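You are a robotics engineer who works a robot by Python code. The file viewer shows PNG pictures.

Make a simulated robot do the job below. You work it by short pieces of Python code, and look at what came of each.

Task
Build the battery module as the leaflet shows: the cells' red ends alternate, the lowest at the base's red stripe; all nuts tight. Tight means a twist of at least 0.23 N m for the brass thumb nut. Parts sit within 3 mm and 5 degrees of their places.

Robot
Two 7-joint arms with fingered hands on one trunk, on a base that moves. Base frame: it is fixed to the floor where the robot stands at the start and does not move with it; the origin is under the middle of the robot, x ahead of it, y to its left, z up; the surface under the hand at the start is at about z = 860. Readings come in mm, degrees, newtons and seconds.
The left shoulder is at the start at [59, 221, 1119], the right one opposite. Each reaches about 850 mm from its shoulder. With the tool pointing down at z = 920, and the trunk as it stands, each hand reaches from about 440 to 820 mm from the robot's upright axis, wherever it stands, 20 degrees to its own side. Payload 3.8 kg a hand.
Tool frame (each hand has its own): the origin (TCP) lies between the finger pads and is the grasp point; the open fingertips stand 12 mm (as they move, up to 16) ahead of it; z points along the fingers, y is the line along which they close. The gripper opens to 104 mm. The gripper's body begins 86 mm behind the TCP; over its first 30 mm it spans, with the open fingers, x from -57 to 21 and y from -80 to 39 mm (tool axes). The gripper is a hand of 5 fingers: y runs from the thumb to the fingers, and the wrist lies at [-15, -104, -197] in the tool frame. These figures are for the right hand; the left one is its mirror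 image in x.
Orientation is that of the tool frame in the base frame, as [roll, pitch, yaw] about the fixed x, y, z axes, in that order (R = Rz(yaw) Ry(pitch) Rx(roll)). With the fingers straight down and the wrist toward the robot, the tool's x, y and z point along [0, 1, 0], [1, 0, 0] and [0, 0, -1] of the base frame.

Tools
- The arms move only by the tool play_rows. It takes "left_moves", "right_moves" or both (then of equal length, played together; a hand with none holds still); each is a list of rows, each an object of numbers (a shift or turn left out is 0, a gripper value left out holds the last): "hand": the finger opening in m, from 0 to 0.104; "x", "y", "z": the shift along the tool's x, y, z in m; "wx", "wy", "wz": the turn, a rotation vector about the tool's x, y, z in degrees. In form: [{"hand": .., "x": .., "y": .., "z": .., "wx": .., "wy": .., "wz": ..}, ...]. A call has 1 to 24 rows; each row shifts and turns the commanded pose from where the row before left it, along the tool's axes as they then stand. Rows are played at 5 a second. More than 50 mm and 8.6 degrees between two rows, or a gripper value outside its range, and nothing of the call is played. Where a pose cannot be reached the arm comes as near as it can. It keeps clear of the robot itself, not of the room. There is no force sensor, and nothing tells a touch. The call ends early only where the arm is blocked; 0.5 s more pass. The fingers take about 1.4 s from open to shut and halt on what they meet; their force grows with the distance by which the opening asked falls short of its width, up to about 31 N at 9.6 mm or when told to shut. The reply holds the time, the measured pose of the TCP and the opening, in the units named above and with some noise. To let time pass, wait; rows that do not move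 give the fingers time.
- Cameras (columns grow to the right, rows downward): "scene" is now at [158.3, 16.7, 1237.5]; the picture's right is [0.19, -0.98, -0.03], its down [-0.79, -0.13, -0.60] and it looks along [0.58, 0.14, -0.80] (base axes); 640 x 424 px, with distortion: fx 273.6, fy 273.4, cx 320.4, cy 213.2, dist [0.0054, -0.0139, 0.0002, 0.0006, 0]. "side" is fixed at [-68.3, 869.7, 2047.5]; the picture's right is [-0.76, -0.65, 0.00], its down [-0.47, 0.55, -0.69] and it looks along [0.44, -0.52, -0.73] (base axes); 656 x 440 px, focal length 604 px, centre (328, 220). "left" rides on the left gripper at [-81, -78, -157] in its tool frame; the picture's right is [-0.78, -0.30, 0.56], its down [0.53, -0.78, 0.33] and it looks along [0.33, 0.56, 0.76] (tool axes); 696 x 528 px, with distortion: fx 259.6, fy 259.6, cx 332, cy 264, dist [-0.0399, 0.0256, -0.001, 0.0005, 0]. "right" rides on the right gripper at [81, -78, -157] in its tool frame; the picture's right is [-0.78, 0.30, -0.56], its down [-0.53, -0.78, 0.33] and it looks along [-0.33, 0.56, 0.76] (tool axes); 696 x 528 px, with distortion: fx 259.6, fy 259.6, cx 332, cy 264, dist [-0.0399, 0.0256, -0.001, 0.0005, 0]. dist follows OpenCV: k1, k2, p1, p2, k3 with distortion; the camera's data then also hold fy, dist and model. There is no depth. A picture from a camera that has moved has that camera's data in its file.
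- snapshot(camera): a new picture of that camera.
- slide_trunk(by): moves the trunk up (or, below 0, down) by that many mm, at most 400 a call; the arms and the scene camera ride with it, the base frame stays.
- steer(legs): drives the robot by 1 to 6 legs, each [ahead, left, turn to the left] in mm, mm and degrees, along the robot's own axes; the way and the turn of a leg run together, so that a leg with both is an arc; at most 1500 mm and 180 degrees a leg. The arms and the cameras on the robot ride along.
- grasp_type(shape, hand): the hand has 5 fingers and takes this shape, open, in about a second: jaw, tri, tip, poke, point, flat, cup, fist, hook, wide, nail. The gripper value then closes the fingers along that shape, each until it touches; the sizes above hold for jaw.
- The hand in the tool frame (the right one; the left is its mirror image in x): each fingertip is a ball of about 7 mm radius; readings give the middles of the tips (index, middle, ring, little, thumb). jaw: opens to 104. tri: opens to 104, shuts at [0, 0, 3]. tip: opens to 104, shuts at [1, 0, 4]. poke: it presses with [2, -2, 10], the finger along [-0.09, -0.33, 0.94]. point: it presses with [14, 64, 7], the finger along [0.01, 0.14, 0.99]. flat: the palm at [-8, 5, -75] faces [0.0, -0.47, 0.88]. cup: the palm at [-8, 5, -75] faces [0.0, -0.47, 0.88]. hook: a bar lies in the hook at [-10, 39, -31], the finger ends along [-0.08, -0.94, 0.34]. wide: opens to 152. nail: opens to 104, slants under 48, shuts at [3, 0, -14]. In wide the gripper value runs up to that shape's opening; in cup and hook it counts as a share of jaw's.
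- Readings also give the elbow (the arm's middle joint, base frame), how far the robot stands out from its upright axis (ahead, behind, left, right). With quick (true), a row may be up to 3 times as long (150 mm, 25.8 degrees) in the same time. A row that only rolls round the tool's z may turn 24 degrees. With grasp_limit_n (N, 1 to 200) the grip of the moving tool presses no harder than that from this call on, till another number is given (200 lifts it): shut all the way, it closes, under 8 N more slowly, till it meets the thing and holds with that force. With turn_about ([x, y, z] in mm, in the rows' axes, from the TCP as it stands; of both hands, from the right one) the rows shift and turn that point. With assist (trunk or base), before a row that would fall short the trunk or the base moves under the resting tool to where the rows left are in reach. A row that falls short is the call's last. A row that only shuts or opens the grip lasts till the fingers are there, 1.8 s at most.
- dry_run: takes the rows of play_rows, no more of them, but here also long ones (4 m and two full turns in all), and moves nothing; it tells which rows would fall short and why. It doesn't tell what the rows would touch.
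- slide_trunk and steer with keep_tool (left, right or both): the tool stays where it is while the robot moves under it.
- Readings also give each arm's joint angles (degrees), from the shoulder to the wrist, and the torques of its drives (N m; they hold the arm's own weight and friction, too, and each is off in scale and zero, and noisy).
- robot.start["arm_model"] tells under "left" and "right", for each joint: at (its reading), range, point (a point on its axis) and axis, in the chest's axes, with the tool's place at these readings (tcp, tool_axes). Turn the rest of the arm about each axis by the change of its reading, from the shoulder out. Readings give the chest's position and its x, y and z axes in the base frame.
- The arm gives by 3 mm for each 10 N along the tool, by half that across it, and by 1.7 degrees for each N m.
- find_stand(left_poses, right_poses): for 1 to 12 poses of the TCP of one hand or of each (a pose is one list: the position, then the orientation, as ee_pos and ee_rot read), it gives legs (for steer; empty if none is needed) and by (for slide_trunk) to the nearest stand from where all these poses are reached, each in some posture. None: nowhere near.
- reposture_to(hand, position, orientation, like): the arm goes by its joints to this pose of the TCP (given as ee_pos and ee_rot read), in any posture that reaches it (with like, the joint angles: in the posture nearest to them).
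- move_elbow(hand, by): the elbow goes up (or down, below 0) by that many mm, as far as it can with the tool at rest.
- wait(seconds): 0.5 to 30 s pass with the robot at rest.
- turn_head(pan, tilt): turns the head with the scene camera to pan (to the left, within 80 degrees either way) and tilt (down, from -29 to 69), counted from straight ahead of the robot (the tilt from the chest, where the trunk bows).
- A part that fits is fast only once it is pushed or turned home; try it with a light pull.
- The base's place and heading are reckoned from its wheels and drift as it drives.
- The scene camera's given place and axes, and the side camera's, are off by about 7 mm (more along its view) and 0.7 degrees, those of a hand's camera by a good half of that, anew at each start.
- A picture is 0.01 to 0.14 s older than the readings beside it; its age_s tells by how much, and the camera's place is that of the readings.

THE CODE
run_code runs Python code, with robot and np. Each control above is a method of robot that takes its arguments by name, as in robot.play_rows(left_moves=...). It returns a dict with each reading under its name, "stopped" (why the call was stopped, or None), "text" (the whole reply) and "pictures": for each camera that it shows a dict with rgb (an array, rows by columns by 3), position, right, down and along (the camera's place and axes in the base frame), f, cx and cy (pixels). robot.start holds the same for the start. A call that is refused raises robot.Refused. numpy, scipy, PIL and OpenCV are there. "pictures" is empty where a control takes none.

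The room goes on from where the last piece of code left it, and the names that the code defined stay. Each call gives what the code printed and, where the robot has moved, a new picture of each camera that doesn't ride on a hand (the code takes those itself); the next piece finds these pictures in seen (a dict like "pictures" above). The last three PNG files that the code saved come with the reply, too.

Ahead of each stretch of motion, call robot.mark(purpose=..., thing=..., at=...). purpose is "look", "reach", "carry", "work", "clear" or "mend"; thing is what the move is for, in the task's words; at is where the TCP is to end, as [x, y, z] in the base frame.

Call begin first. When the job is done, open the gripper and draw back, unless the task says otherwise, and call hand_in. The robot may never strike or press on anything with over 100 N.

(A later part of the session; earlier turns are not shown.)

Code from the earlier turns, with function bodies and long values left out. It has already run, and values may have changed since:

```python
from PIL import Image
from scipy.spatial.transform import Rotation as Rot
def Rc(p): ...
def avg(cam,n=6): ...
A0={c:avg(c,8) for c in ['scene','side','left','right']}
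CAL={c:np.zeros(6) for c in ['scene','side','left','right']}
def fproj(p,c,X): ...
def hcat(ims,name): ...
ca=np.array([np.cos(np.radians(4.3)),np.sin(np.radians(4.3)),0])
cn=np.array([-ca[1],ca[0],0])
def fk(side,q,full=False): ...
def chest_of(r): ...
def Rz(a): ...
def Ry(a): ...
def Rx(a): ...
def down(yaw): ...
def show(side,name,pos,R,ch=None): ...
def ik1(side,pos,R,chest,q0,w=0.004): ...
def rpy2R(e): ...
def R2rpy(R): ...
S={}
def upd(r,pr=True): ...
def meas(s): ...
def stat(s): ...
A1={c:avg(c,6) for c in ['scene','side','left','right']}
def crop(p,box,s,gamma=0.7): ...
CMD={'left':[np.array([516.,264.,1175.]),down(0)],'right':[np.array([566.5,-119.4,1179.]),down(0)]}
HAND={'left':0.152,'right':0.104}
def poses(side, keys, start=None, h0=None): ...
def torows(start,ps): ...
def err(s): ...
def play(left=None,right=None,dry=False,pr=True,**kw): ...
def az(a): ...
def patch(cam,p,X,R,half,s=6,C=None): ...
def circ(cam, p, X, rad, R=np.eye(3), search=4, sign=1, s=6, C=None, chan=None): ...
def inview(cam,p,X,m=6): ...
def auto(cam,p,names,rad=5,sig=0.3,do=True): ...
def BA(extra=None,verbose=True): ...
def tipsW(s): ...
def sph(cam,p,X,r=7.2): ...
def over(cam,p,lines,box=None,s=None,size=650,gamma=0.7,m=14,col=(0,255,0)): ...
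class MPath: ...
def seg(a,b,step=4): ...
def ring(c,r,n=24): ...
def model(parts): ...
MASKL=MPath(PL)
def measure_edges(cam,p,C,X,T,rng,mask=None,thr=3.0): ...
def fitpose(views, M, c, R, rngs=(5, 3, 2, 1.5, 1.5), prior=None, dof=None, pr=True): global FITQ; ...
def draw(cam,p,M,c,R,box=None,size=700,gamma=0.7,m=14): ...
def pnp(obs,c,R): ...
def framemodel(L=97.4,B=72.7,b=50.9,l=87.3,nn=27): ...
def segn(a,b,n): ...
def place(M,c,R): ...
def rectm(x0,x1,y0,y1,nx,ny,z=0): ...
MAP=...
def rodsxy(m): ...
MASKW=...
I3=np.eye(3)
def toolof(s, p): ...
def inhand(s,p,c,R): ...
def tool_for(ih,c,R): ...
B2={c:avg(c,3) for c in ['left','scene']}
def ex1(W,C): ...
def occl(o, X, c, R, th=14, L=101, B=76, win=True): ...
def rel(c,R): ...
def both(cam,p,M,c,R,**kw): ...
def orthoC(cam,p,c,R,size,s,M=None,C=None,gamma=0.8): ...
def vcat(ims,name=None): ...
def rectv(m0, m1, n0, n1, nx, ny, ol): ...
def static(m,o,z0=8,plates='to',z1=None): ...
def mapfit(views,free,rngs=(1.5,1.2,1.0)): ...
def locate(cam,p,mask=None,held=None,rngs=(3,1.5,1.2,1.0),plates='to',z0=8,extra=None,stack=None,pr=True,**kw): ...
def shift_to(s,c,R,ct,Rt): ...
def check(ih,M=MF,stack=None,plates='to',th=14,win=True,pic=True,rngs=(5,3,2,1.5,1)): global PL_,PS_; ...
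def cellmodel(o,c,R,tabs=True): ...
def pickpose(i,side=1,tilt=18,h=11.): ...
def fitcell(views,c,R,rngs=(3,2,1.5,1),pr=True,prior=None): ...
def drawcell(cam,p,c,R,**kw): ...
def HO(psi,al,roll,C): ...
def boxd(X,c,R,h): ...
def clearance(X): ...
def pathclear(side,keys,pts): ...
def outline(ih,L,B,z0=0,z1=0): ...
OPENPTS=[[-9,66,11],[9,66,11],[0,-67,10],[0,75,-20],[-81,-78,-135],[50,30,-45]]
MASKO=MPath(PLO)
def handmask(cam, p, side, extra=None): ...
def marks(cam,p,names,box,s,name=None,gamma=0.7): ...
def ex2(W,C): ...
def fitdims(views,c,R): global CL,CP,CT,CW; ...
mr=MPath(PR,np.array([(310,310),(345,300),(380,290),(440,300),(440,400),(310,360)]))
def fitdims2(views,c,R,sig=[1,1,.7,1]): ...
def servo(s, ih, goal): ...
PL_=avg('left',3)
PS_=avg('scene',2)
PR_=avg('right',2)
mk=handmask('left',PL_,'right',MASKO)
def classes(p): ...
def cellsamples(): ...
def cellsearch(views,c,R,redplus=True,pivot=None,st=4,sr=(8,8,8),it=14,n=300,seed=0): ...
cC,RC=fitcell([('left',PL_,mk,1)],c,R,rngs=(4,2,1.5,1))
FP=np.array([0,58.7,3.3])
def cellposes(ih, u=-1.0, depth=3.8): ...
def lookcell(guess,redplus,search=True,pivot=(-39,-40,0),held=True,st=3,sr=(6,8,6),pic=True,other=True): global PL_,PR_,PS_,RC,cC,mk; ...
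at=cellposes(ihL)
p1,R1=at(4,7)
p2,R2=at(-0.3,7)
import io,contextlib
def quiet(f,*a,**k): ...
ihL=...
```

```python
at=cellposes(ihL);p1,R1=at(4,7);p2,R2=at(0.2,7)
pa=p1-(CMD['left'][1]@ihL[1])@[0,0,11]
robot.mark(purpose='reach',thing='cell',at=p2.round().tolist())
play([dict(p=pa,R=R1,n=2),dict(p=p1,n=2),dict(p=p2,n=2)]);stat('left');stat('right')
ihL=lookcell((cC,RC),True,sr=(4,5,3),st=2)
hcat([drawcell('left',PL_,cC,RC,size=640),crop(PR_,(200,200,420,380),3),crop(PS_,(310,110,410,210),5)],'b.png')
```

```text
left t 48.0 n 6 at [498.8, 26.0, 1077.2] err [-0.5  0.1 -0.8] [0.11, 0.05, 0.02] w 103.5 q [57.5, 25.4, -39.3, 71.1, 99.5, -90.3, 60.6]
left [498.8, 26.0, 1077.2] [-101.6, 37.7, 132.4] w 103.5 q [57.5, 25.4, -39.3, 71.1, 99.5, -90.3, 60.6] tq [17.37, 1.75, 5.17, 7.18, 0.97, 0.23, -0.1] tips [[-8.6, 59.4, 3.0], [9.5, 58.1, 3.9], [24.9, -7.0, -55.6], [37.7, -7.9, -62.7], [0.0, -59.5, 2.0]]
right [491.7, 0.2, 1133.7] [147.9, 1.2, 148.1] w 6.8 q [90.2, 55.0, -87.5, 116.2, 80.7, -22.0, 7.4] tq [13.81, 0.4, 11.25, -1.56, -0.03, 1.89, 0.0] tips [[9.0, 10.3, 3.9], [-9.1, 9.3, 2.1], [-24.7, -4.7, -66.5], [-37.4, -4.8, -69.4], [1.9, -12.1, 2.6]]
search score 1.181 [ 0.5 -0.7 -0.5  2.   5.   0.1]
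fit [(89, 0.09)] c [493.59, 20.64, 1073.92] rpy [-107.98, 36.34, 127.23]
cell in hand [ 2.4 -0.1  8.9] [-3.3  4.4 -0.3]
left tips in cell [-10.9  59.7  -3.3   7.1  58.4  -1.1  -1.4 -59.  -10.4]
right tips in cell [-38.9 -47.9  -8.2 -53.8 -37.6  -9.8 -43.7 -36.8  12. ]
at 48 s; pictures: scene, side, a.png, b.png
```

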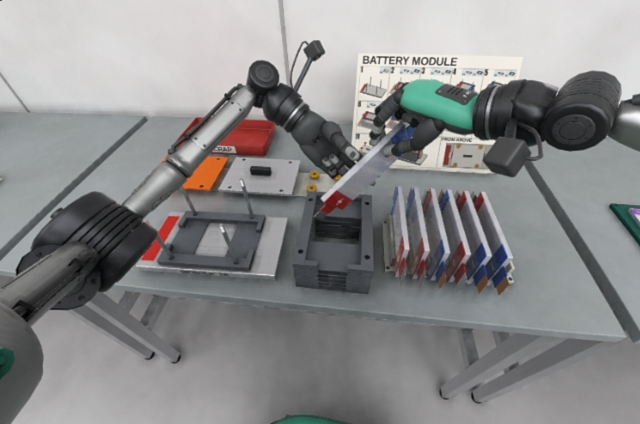

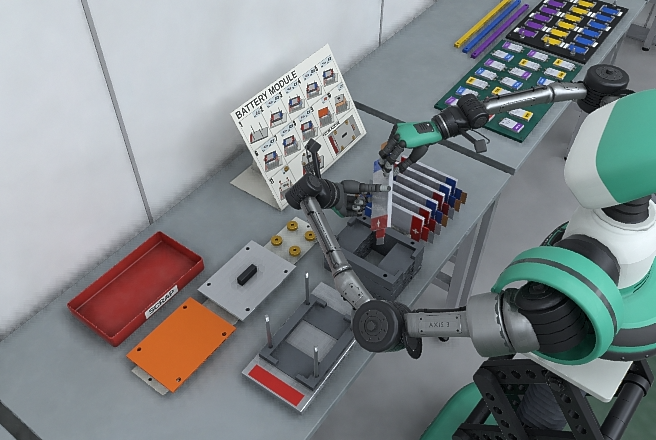

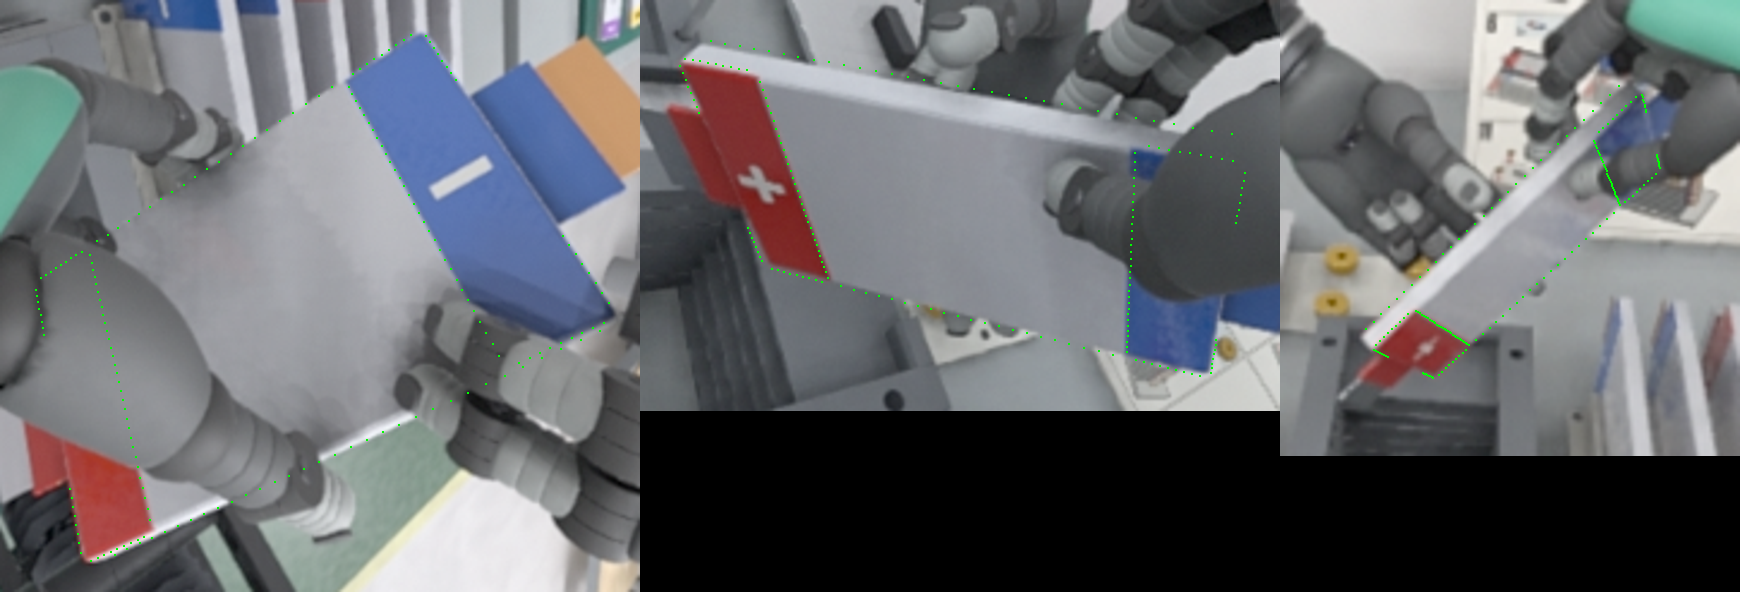

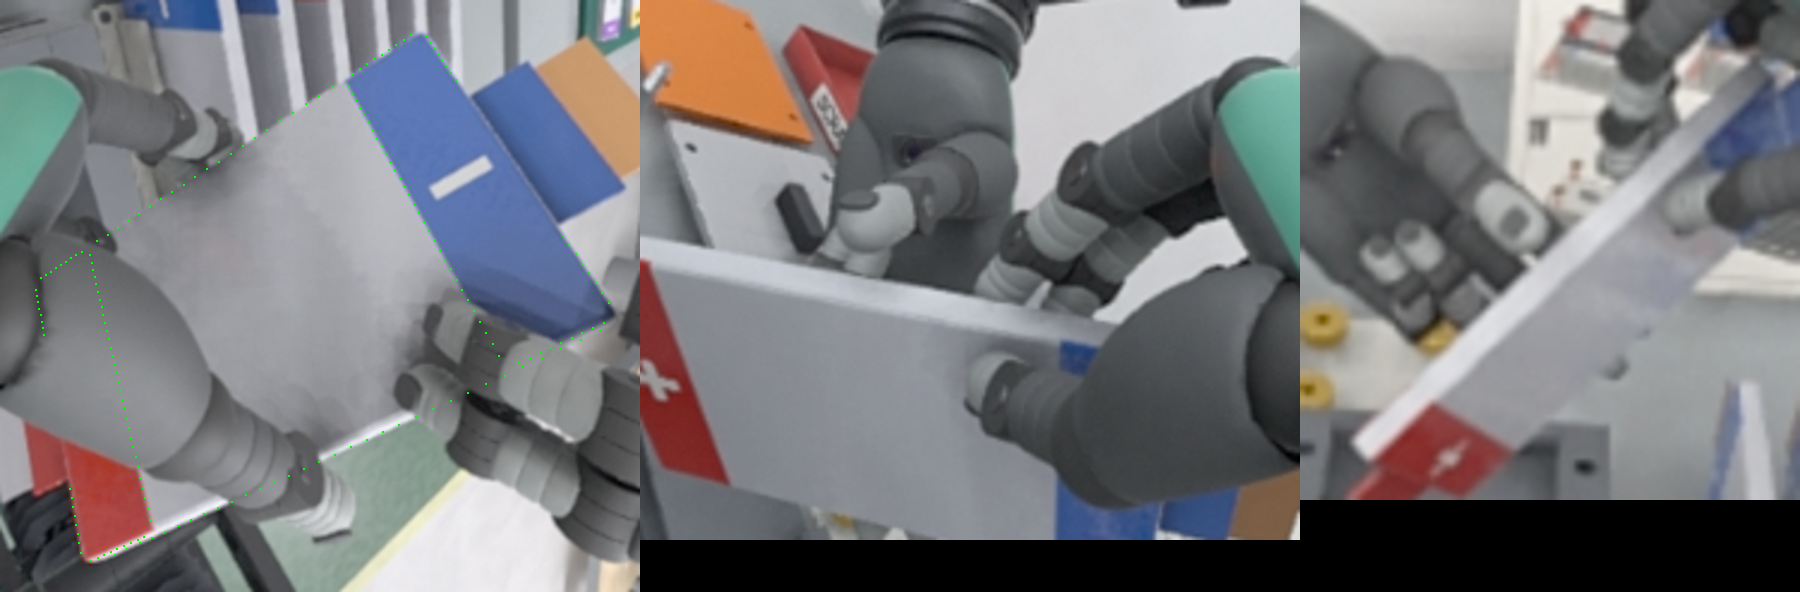

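```python
p,R=CMD['left'];pv=p+R@FP;R2=R@Rx(-4.6)@Ry(3.0)
p2=pv-R2@FP+R@[0,0,0.7]
play([dict(p=p2,R=R2,n=3)]);stat('left');stat('right')
ihL=lookcell((cC,RC),True,sr=(4,5,3),st=2)
hcat([crop(PR_,(200,200,420,380),3),crop(PS_,(310,110,410,210),5)],'b.png')
```

```text
left t 49.1 n 3 at [495.6, 22.2, 1076.2] err [-0.3  0.5 -1.1] [-0.1, -0.15, 0.03] w 103.0 q [57.6, 27.0, -40.5, 76.3, 95.9, -88.7, 63.1]
left [495.6, 22.2, 1076.2] [-108.4, 37.1, 128.8] w 103.0 q [57.6, 27.0, -40.5, 76.3, 95.9, -88.7, 63.1] tq [17.69, 1.08, 5.79, 6.8, 1.19, 0.26, -0.19] tips [[-7.1, 56.9, 3.7], [9.5, 58.1, 3.9], [24.9, -7.0, -55.6], [37.7, -7.9, -62.7], [0.0, -59.5, 2.0]]
right [491.5, 0.2, 1133.8] [147.9, 1.0, 148.3] w 7.5 q [90.2, 55.0, -87.5, 116.2, 80.8, -22.1, 7.4] tq [13.31, 0.08, 11.04, -1.29, -0.06, 1.7, -0.06] tips [[9.0, 10.3, 3.9], [-9.1, 9.3, 2.1], [-24.7, -4.7, -66.5], [-37.4, -4.8, -69.4], [1.9, -12.1, 2.6]]
search score 1.19 [ 0.3 -0.8  0.9 -0.1 -1.1 -0.8]
fit [(90, 0.12)] c [491.25, 19.85, 1073.62] rpy [-105.74, 36.17, 129.21]
cell in hand [ 2.3 -0.7  5.6] [ 2.5  0.2 -1. ]
left tips in cell [-10.5  57.3  -4.5   6.1  58.8  -4.3  -1.3 -58.9  -1.1]
right tips in cell [-39.4 -47.8  -8.3 -54.4 -37.6  -9.8 -43.8 -36.3  11.8]
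at 49 s; pictures: scene, side, a.png, b.png
```

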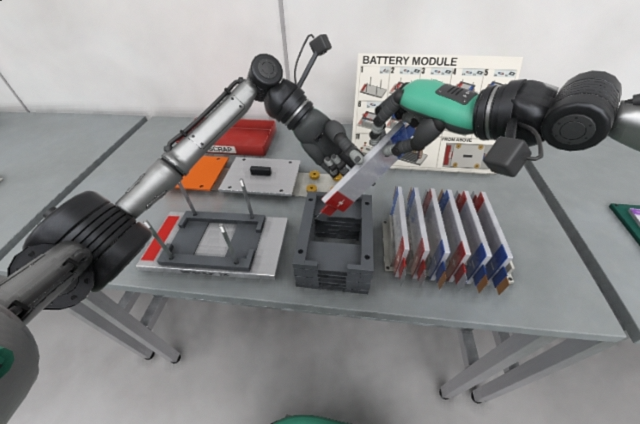

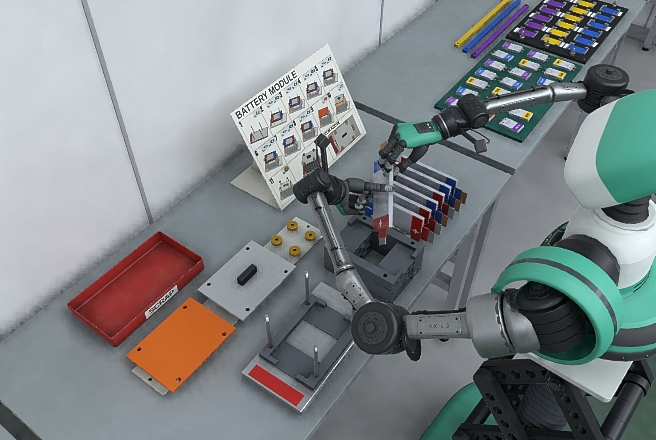

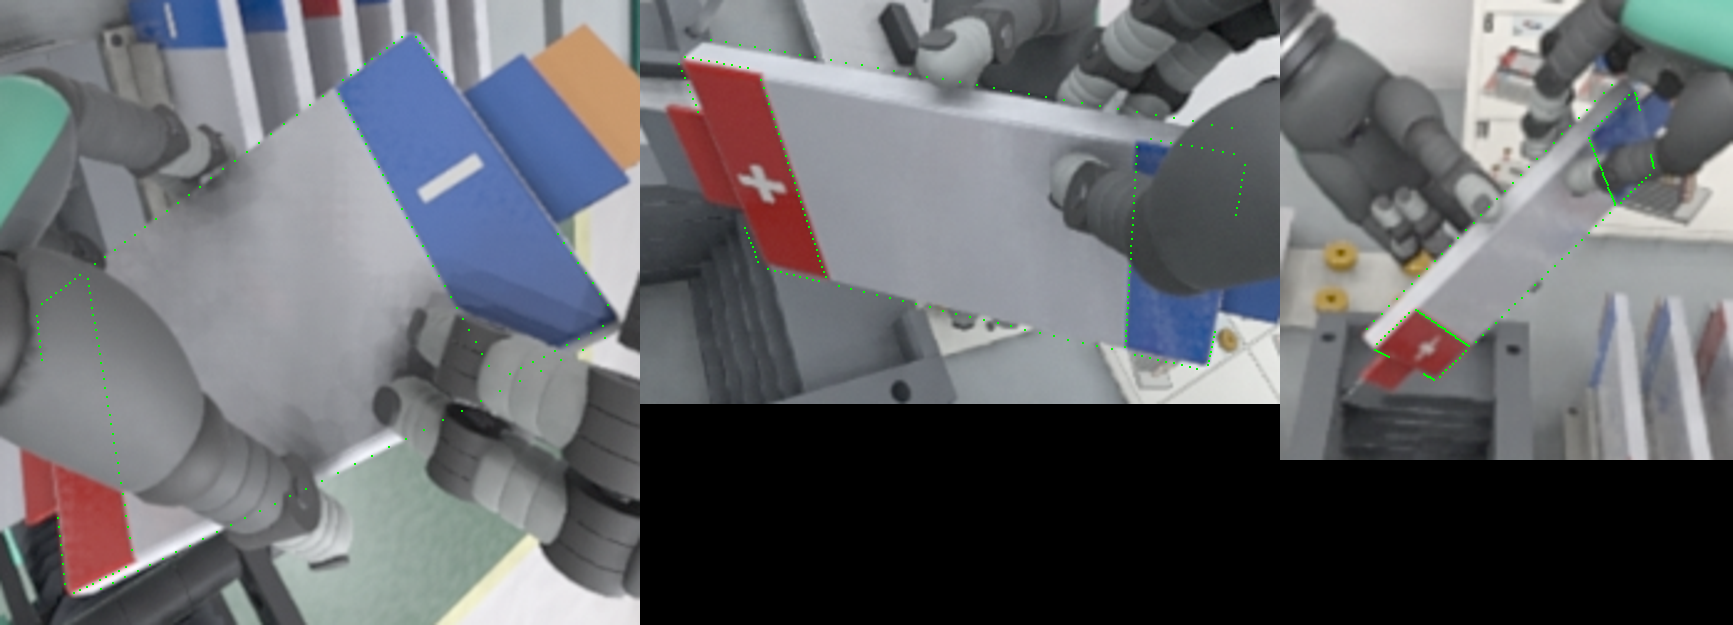

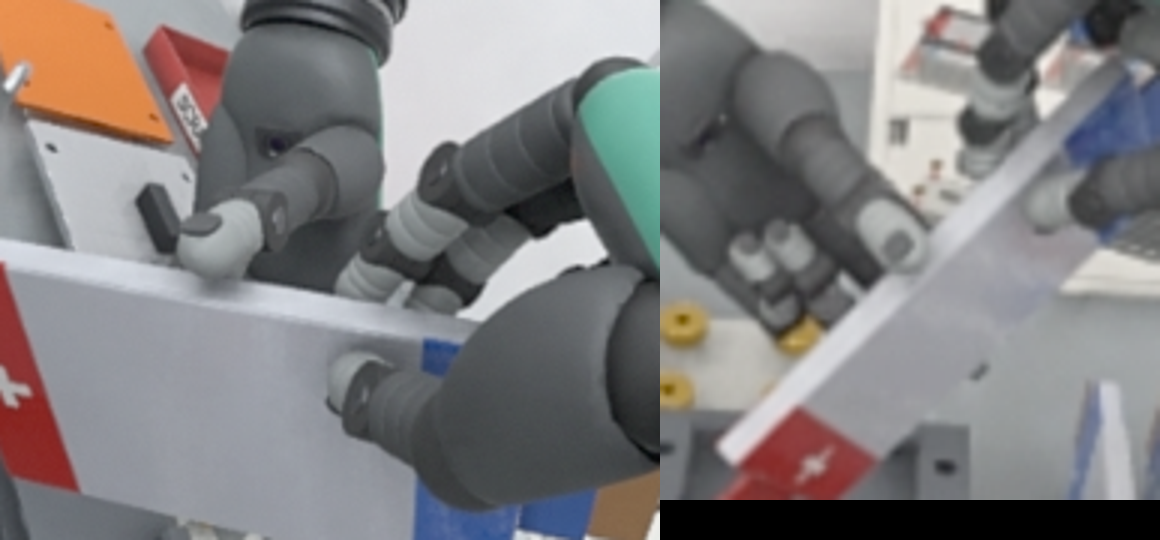

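```python
def joint(c,R,pr=True):
    ms=handmask('scene',PS_,'right');ms=handmask('scene',PS_,'left',ms);m2=handmask('right',PR_,'left',mr)
    vs=[('left',PL_,mk,1),('right',PR_,m2,1),('scene',PS_,ms,1)];ini=[]
    for cam,p,m,w in vs:
        pri=lambda c2,R2:np.r_[(c2-c)/2,np.degrees(Rot.from_matrix(R2@R.T).as_rotvec())/1.0]
        ci,Ri=fitcell([(cam,p,m,w)],c,R,rngs=(2.5,1.5,1),pr=False,prior=pri);ini.append((cam,p,m,w,ci,Ri))
    return fitdims2(ini,c,R,sig=[.5,.5,.3,.5])
c,R,d=joint(cC,RC)
tp,tR=toolof('left',PL_);TL=tp+np.array(S['left_fingertips'])@tR.T
print('left tips (pic pose)',((TL[[0,1,4]]-c)@R).ravel(),'(reading)',((tipsW('left')[[0,1,4]]-c)@R).ravel());print('right',((tipsW('right')[[0,1,4]]-c)@R).ravel())
def boxlines(cam,p,c,R,h=(85,50,4.5)):
    V=np.array([[x,y,z] for x in(-1,1) for y in(-1,1) for z in(-1,1)])*h;ls=[]
    for i in range(8):
        for j in range(i):
            if (V[i]!=V[j]).sum()==1: ls.append(fproj(p,CAL[cam],c+np.linspace(V[i],V[j],12)@R.T))
    return ls
TLm=(TL+tipsW('left'))/2
hcat([over('right',PR_,[sph('right',PR_,x) for x in TLm[[0,1,4]]]+boxlines('right',PR_,c,R),box=(215,240,335,400),size=800),over('scene',PS_,[sph('scene',PS_,x) for x in TLm[[0,1,4]]]+boxlines('scene',PS_,c,R),box=(335,135,395,205),size=800)],'a.png')
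```

```text
dims [84.31, 49.21, 4.54, 56.16] c [ 491.9   20.2 1073.4] [-106.8   36.2  129. ] E [[-0.25, -0.52, 0.47, 0.04, 0.0, 0.03], [0.39, -0.54, -0.95, -0.0, -0.04, -0.02], [-0.45, 0.02, 0.45, -0.0, -0.05, 0.04]] rms 0.29636747025641075
left tips (pic pose) [-10.4  56.9  -3.    6.2  58.4  -2.7  -1.4 -59.3  -1.4] (reading) [-10.2  56.3  -2.3   6.3  57.8  -2.1  -1.4 -59.9  -1. ]
right [-39.5 -48.   -8.6 -54.5 -37.8 -10.  -43.9 -36.9  11.6]
at 49 s; pictures: a.png
```

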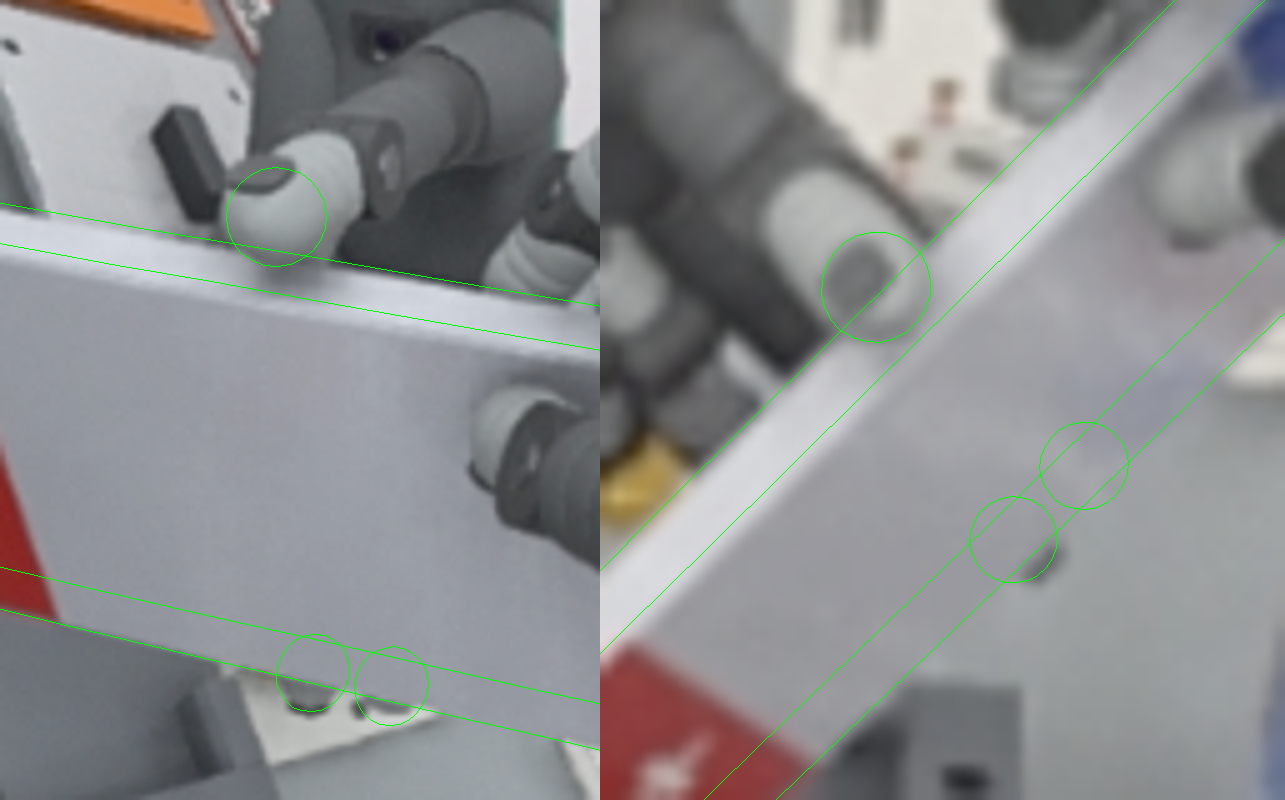

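```python
p,R=CMD['left']
play([dict(p=p+R@[0,1.0,0.3],h=0.097,n=2),dict(h=0.0,n=1),dict(n=2)],grasp_limit_n=14);stat('left');stat('right')
ihL=lookcell((cC,RC),True,sr=(3,3,3),st=2)
c,R,d=joint(cC,RC);print('left tips',((tipsW('left')[[0,1,4]]-c)@R).ravel())
```

```text
left t 50.9 n 5 at [496.4, 22.4, 1076.7] err [0.1 1.1 0.2] [-0.23, -0.15, 0.07] w 95.6 q [57.7, 26.9, -40.5, 76.1, 95.9, -88.6, 62.8]
left [496.4, 22.4, 1076.7] [-108.3, 37.2, 128.9] w 95.6 q [57.7, 26.9, -40.5, 76.1, 95.9, -88.6, 62.8] tq [17.15, 1.76, 5.12, 6.4, 0.67, 0.3, -0.12] tips [[-9.0, 58.3, 1.9], [8.5, 56.4, 4.0], [24.5, -5.6, -63.9], [37.2, -6.5, -68.6], [-0.2, -52.2, 3.4]]
right [492.3, -0.0, 1131.8] [148.0, 1.0, 148.3] w 6.9 q [90.2, 55.0, -87.6, 116.1, 80.7, -22.0, 7.4] tq [13.94, -0.58, 11.43, -1.62, 0.04, 2.1, -0.01] tips [[9.0, 10.3, 3.9], [-9.1, 9.3, 2.1], [-24.7, -4.7, -66.5], [-37.4, -4.8, -69.4], [0.8, -12.5, 2.9]]
search score 1.193 [-0.2  1.2  0.2 -2.2 -0.4  0.7]
fit [(86, 0.13)] c [493.4, 19.36, 1072.9] rpy [-107.15, 36.97, 129.39]
cell in hand [2.2 0.5 5.9] [ 0.8 -0.2 -0.4]
left tips in cell [-11.6  57.7  -4.8   5.9  55.9  -2.7  -2.  -52.7  -1.8]
right tips in cell [-38.4 -46.9  -8.4 -53.3 -36.6  -9.5 -43.2 -34.9  12.2]
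dims [84.39, 49.19, 4.53, 56.27] c [ 494.    19.5 1072.2] [-107.6   37.1  129.6] E [[-0.36, -0.57, 1.01, 0.05, 0.01, 0.04], [0.71, -0.8, -0.99, -0.01, -0.03, 0.0], [-0.63, -0.06, 0.39, 0.01, -0.08, 0.03]] rms 0.323578904730798
left tips [-11.4  55.6  -3.    6.1  53.8  -1.1  -2.1 -54.9  -1. ]
at 51 s; pictures: scene, side, a.png
```

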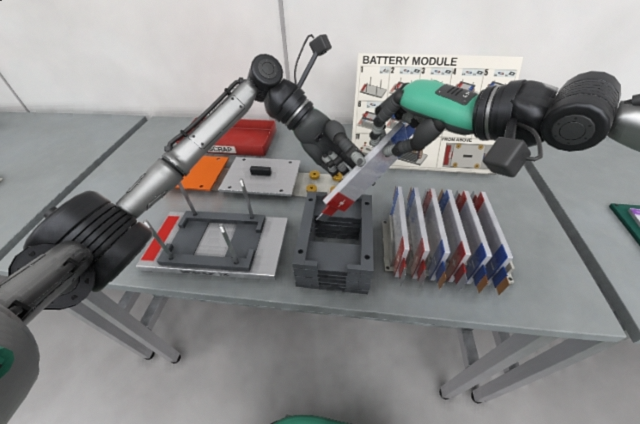

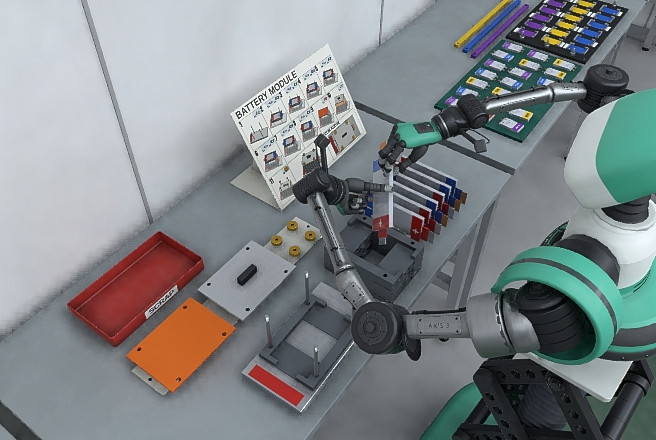

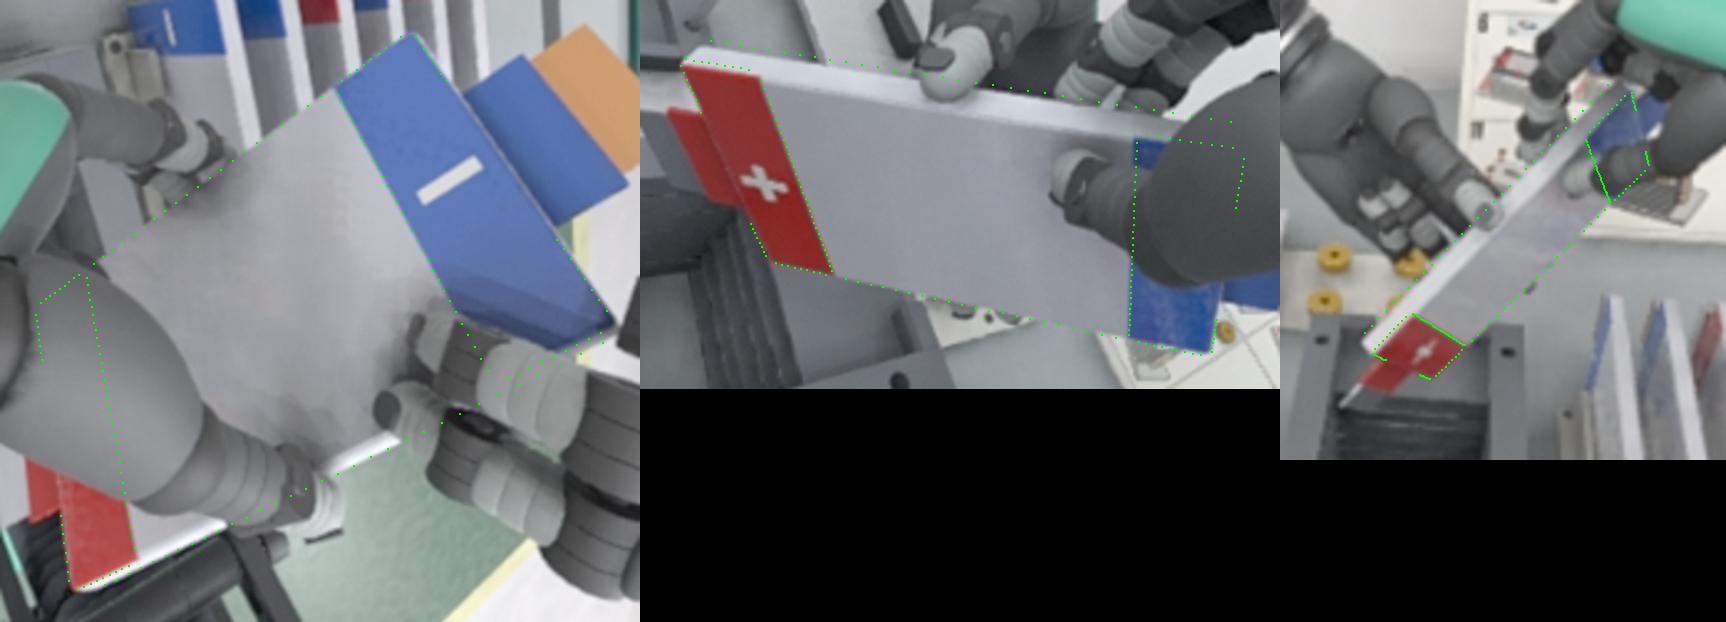

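```python
p,R=CMD['right']
robot.mark(purpose='clear',thing='cell',at=(p-R@[0,0,45]).round().tolist())
HAND['right']=0.008
play(right=[dict(h=0.028,n=3),dict(n=1),dict(p=p-R@[0,0,45],n=3)]);stat('left')
CL,CW,CT,CP=84.3,49.2,4.6,56.2
ihL=lookcell((cC,RC),True,sr=(3,5,3),st=2,held=False,pivot=(0,0,0))
```

```text
right t 54.2 n 7 at [477.8, -19.1, 1170.0] err [ 0.2  1.2 -0.8] [0.25, -0.16, -0.06] w 24.7 q [92.8, 59.7, -84.0, 119.4, 88.8, -26.0, 3.2]
left [496.1, 22.0, 1076.2] [-108.3, 37.2, 128.9] w 95.1 q [57.6, 26.8, -40.5, 76.1, 95.9, -88.6, 62.7] tq [18.61, 1.35, 6.42, 7.0, 1.17, 0.64, -0.03] tips [[-8.1, 58.1, 3.6], [10.4, 58.3, 4.1], [25.2, -3.9, -64.5], [36.1, -5.8, -70.0], [-0.2, -51.8, 2.8]]
search score 0.848 [ 1.4  0.2  0.5  0.2  0.7 -0.1]
fit [(115, 0.13)] c [493.27, 20.03, 1072.39] rpy [-107.78, 36.5, 128.49]
cell in hand [2.7 0.3 5.1] [ 0.7  0.6 -0.6]
left tips in cell [-11.4  57.6  -2.3   7.1  58.   -1.6  -2.4 -52.2  -1.7]
at 54 s; pictures: scene, side, a.png
```

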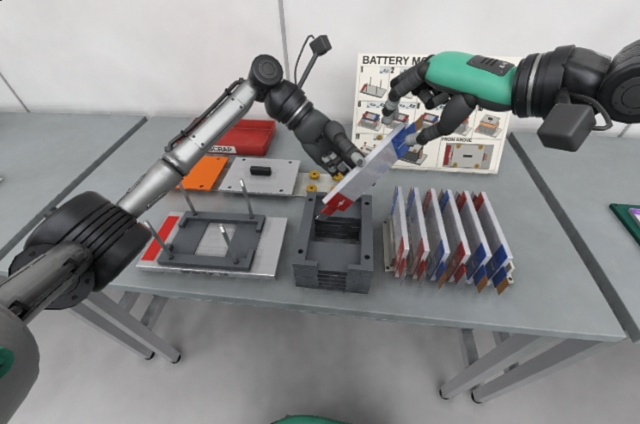

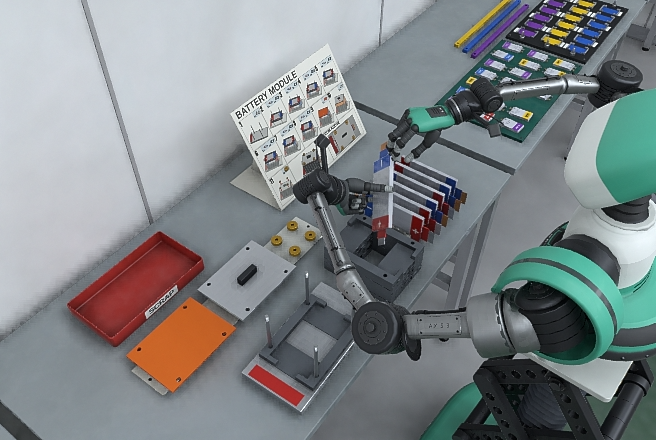

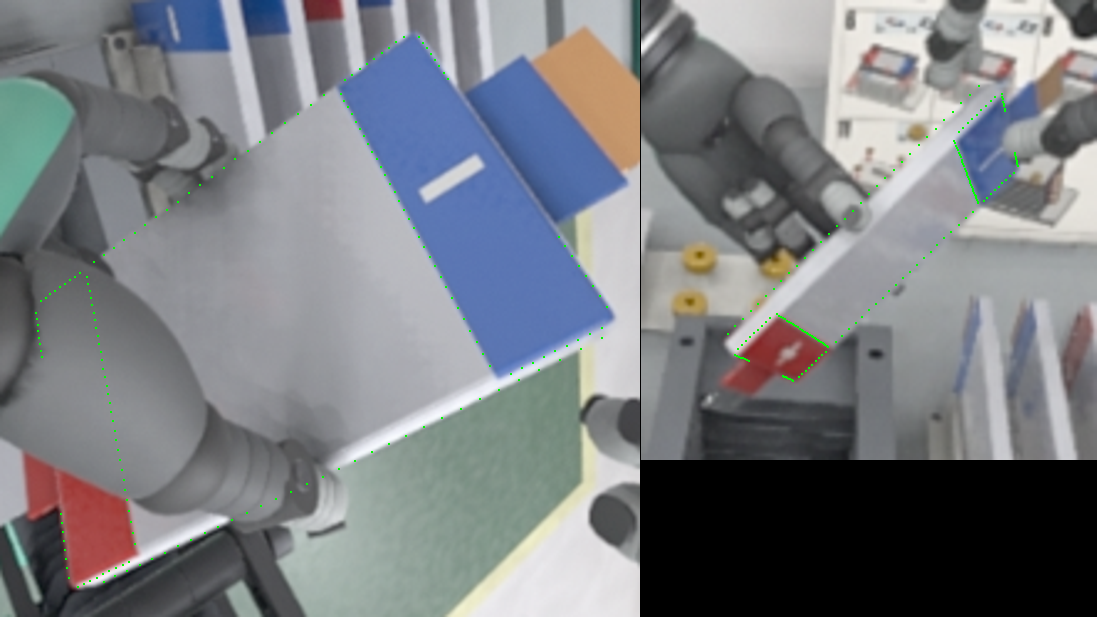

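```python
for d_ in (A0,A1,B2):
    for p in d_.values(): p.pop('C',None)
for k in('bz','tz','oz'): MAP[k]-=2.2
MAP['bx']-=0.3;MAP['by']+=0.3
BC=np.array([MAP['bx'],MAP['by'],MAP['bz']]);hB=(np.array([434.4,341.5,1034.]),Rz(89.6))
mapfit([('left',A0['left'],MASKW,None),('left',A1['left'],MASKW,None),('left',B2['left'],MASKL,hB),('scene',A0['scene'],None,None),('scene',A1['scene'],None,None),('scene',B2['scene'],None,hB)],[k for k in MAP if k not in('rh','ra','rb')])
BC=np.array([MAP['bx'],MAP['by'],MAP['bz']]);RB=Rz(MAP['byaw']+90);TOP=BC[2]+129.7
RCB=down(MAP['byaw'])   # cell axes in the module
CELL={i:np.array([505.8,-59.8,967.5])-(i-1)*34.8*cn for i in range(1,8)}
U0=24
def pickpose(i,side=1,tilt=20,h=12.):
    R=down(94.25)@Rx(-tilt*side);top=CELL[i]+U0*ca-[0,0,h]
    ent=top+side*13.0*cn-R@[0,side*15.0,3.8];cl=top+side*11.3*cn-R@[0,side*11.5,3.8]
    return ent,cl,R
ent,cl,Rg=pickpose(6)
p1,R1=tool_for(ihL,BC+[0,0,160],RCB);p2,_=tool_for(ihL,BC+[0,0,14+4.5+14],RCB);pl=CMD['left'][0]
L=[dict(p=p1,R=R1,via=(pl+p1)/2+[20,30,60],n=17),dict(p=p2+[0,0,15],n=6),dict(p=p2,n=2)]
Rr_=[dict(p=ent+[0,0,30],R=Rg,via=[520,-170,1170],h=0.017,n=17)]
pathclear('left',L,np.vstack([outline(ihL,85,49,-4.5,4.5),outline(ihL,116,23),OPENPTS]));pathclear('right',Rr_,[[0,20,12],[0,-20,12],[81,-78,-135]])
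play(L,Rr_,dry=True)
```

```text
left [-0.17, -0.14, 0.24, 0.02, 0.01, 0.04]
left [-0.08, -0.15, 0.25, 0.03, 0.01, 0.03]
left [-0.16, 0.5, -0.23, 0.0, -0.04, -0.0]
scene [0.2, 0.13, -0.08, -0.0, -0.0, -0.03]
scene [0.2, -0.02, -0.08, -0.01, 0.0, -0.01]
scene [0.15, 0.03, -0.04, -0.01, -0.01, 0.0]
{'bx': 437.0, 'by': 335.16, 'bz': 878.7, 'byaw': 5.99, 'L': 148.5, 'B': 79.28, 's0': 117.18, 's1': 145.75, 'sb': 64.7, 'rr': 3.76, 'ra': 70.0, 'rb': 62.0, 'rh': 129.5, 'tx': 668.87, 'ty': 308.58, 'tz': 888.53, 'tyaw': 4.33, 'ox': 652.61, 'oy': 528.28, 'oz': 885.33, 'oyaw': 4.31, 'PL': 98.03, 'PB': 73.43, 'OL': 96.36, 'OB': 73.61}
left {'rods': (9, 18), 'stack': (42, 0), 'rack': (93, 0), 'module': (13, 24)}
right {'rods': (328, 0), 'stack': (205, 0), 'rack': (-4, 16), 'module': (379, 0)}
25 rows; every row is in reach
left fingertips at the last pose, as now bent (base frame): [[495.0, 330.0, 914.0], [494.0, 347.0, 913.0], [430.0, 358.0, 981.0], [426.0, 369.0, 986.0], [385.0, 328.0, 913.0]]
right fingertips at the last pose, as now bent (base frame): [[533.0, -213.0, 986.0], [551.0, -212.0, 987.0], [570.0, -259.0, 1032.0], [581.0, -260.0, 1039.0], [545.0, -254.0, 973.0]]
at 54 s; pictures: scene, side
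```

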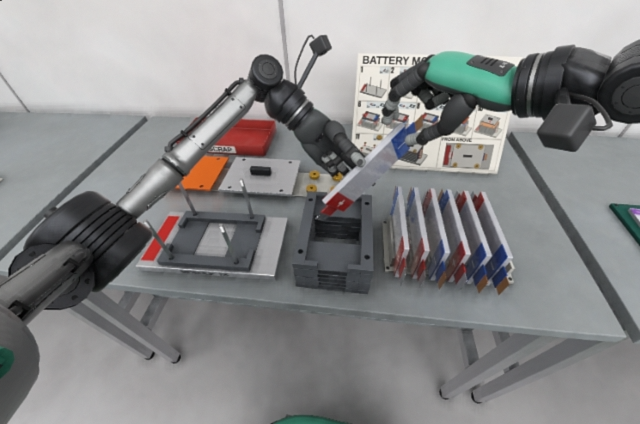

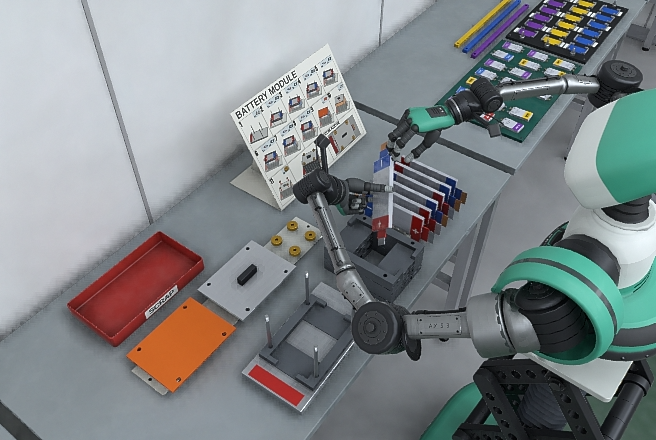

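```python
Rr_=[dict(p=ent+[0,0,45],R=Rg,via=[520,-170,1170],h=0.017,n=17)]
robot.mark(purpose='carry',thing='cell',at=p2.round().tolist())
play(L[:1],Rr_);stat('left')
ihL=lookcell(lambda tp,tR:(tp+tR@ihL[0],tR@ihL[1]),True,sr=(3,6,3),st=2,held=False,pivot=(0,0,0))
print(cC-BC,np.degrees(Rot.from_matrix(RC@RCB.T).as_rotvec()))
```

```text
left t 58.2 n 17 at [436.8, 332.7, 1043.7] err [-0.   0.2 -0.1] [-0.27, 0.27, 0.22] w 96.3 q [40.5, 91.8, -39.3, 128.0, 62.6, -60.9, 50.6]
right t 58.2 n 17 at [542.9, -231.8, 998.4] err [-0.   2.1 -0.5] [0.22, -0.28, 0.15] w 15.1 q [75.2, 45.2, -75.1, 53.4, 136.3, -84.6, -93.6]
left [436.8, 332.7, 1043.7] [179.6, 0.8, 95.6] w 96.3 q [40.5, 91.8, -39.3, 128.0, 62.6, -60.9, 50.6] tq [9.92, 8.17, 8.31, 1.29, -0.91, 0.65, -0.07] tips [[-9.6, 57.1, 4.9], [8.3, 55.9, 3.7], [25.2, -3.9, -64.5], [36.1, -5.8, -70.0], [-1.4, -53.3, 2.2]]
search score 0.849 [ 0.3 -1.3  2.   0.8  1.8  0.1]
fit [(114, 0.1)] c [437.67, 335.12, 1035.34] rpy [-179.54, -2.76, 96.31]
cell in hand [ 2.6 -0.7  7.2] [ 0.9  3.6 -0.7]
left tips in cell [-12.7  57.6  -4.    5.2  56.6  -4.1  -3.1 -52.7  -4.4]
[  0.7  -0.  156.6] [2.7 0.8 0.3]
at 58 s; pictures: scene, side, a.png
```

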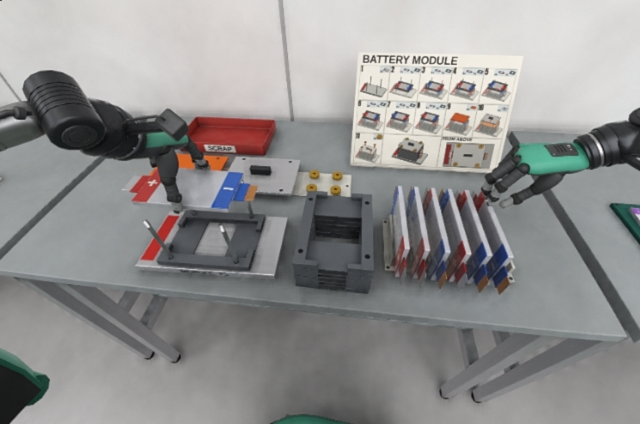

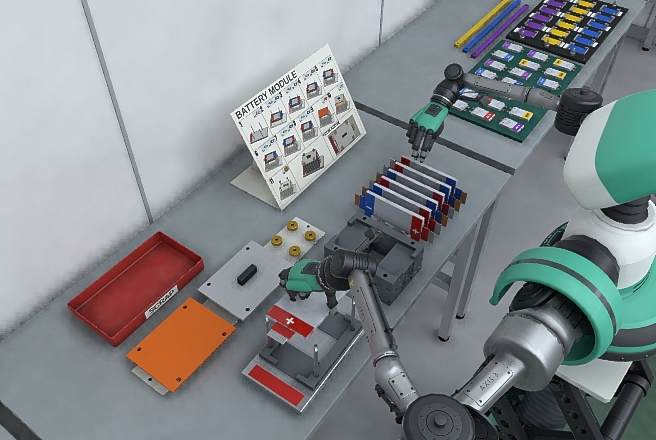

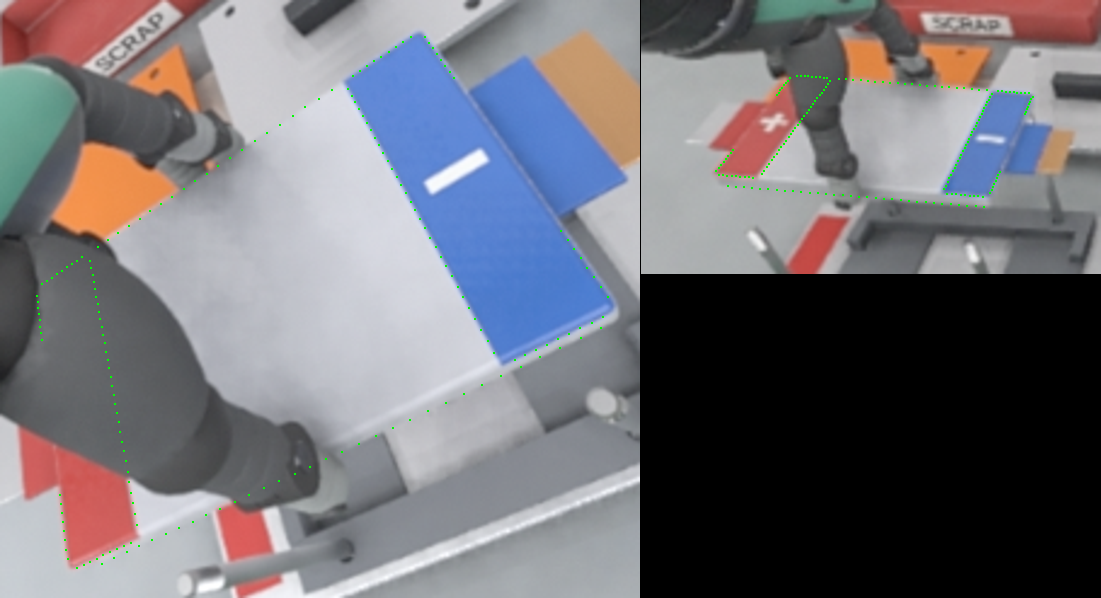

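```python
PITCH=3.0
RT=RCB@Ry(PITCH);print(np.degrees(Rot.from_matrix(RT@RCB.T).as_rotvec()))
p2,R2=tool_for(ihL,BC+[0,0,14+4.5+10],RT)
play([dict(p=p2+[0,0,110],R=R2,n=1),dict(p=p2+[0,0,12],n=5),dict(p=p2,n=2)]);stat('left')
def celloccl(o,X,c,R):
    a=(o-c)@R;b=(X-c)@R;hit=np.zeros(len(X),bool)
    for z in(-4.5,4.5):
        t=(z-a[2])/(b[:,2]-a[2]);q=a+(b-a)*t[:,None]
        hit|=(t>0)&(t<1.02)&(((np.abs(q[:,0])<86)&(np.abs(q[:,1])<50.5))|((np.abs(q[:,0])<118)&(np.abs(q[:,1])<26)))
    return hit
MFo=model([seg([-95,sy*73,0],[95,sy*73,0],3) for sy in(1,-1)]+[seg([sx*97.6,sy*71,0],[sx*97.6,sy*29,0],2) for sx in(1,-1) for sy in(1,-1)]+[seg([-84,sy*51,0],[84,sy*51,0],3) for sy in(1,-1)])
def lookplace(ih,layer,pic=True,fr=None):
    global PL_,PS_,cC,RC,cP,RP
    PL_=avg('left',3);PS_=avg('scene',2);tp,tR=toolof('left',PL_)
    c,R=fitcell([('left',PL_,MASKO,1)],tp+tR@ih[0],tR@ih[1],rngs=(5,3,2,1.5,1),pr=False)
    for cam,p,m in(('left',PL_,MASKO),('scene',PS_,None)): locate(cam,p,m,stack=14*layer,z0=14*layer+8,pr=False)
    c1,R1=fitcell([('left',PL_,MASKO,1)],c,R,rngs=(2,1.5,1),pr=False)
    cC,RC=fitcell([('left',PL_,MASKO,1),('scene',PS_,handmask('scene',PS_,'left'),1)],c1,R1,rngs=(1.5,1),pr=False)
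    c0=BC+[0,0,14*layer];vs=[]
    for cam,p,m in(('left',PL_,MASKO),('scene',PS_,None)):
        v=~celloccl(p['position'],c0+MFo[0]@RB.T,cC,RC);vs.append((cam,p,m,1,(MFo[0][v],MFo[1][v])))
    cP,RP=fitpose(vs,None,c0,RB,rngs=(2.5,1.5,1),dof=[1,1,0,0,0,1],pr=False)
    RPc=RP@RB.T@RCB
    print('frame',rel(cP,RP),FITQ)
    for nm,(a,B) in(('left',(c1,R1)),('both',(cC,RC))): print('cell vs pocket',nm,(RP.T@(a-cP)).round(2).tolist(),np.degrees(Rot.from_matrix(RPc.T@B).as_rotvec()).round(2).tolist())
    ih=inhand('left',PL_,cC,RC);print('in hand',ih[0],'tips',((np.array(S['left_fingertips'])[[0,1,4]]-ih[0])@ih[1]).ravel())
    if pic: hcat([draw(cam,p,model([place(cellmodel(p['position'],cC,RC),cC,RC),place(v[4],cP,RP)]),np.zeros(3),I3,size=800) for (cam,p),v in zip((('left',PL_),('scene',PS_)),vs)],'a.png')
    return ih,RPc
ihL,RPc=lookplace(ihL,1)
```

```text
[ 3.   0.3 -0. ]
left t 60.3 n 8 at [439.1, 333.4, 913.2] err [ 1.3  0.7 -1.3] [-0.25, 0.09, -0.17] w 95.9 q [29.3, 84.4, -49.0, 121.7, 40.3, -48.6, 59.6]
left [439.1, 333.4, 913.2] [179.2, 0.8, 95.1] w 95.9 q [29.3, 84.4, -49.0, 121.7, 40.3, -48.6, 59.6] tq [9.5, 9.02, 7.84, 3.67, -0.94, 0.69, -0.06] tips [[-8.6, 55.5, 4.7], [9.4, 54.8, 3.5], [25.2, -3.9, -64.5], [36.1, -5.8, -70.0], [1.5, -54.5, 3.6]]
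frame ([-1.11, -0.15, 14.0], [0.0, 0.0, -0.15]) [(178, 0.3), (214, 0.27)]
cell vs pocket left [-0.09, -2.89, 13.01] [-1.75, 2.81, 0.8]
cell vs pocket both [0.28, -2.5, 12.99] [0.08, 6.83, 0.01]
in hand [ 3.2 -0.9  7.6] tips [-11.9  56.2  -5.5   6.1  55.7  -4.2  -0.6 -53.6  -3.2]
at 60 s; pictures: scene, side, a.png
```

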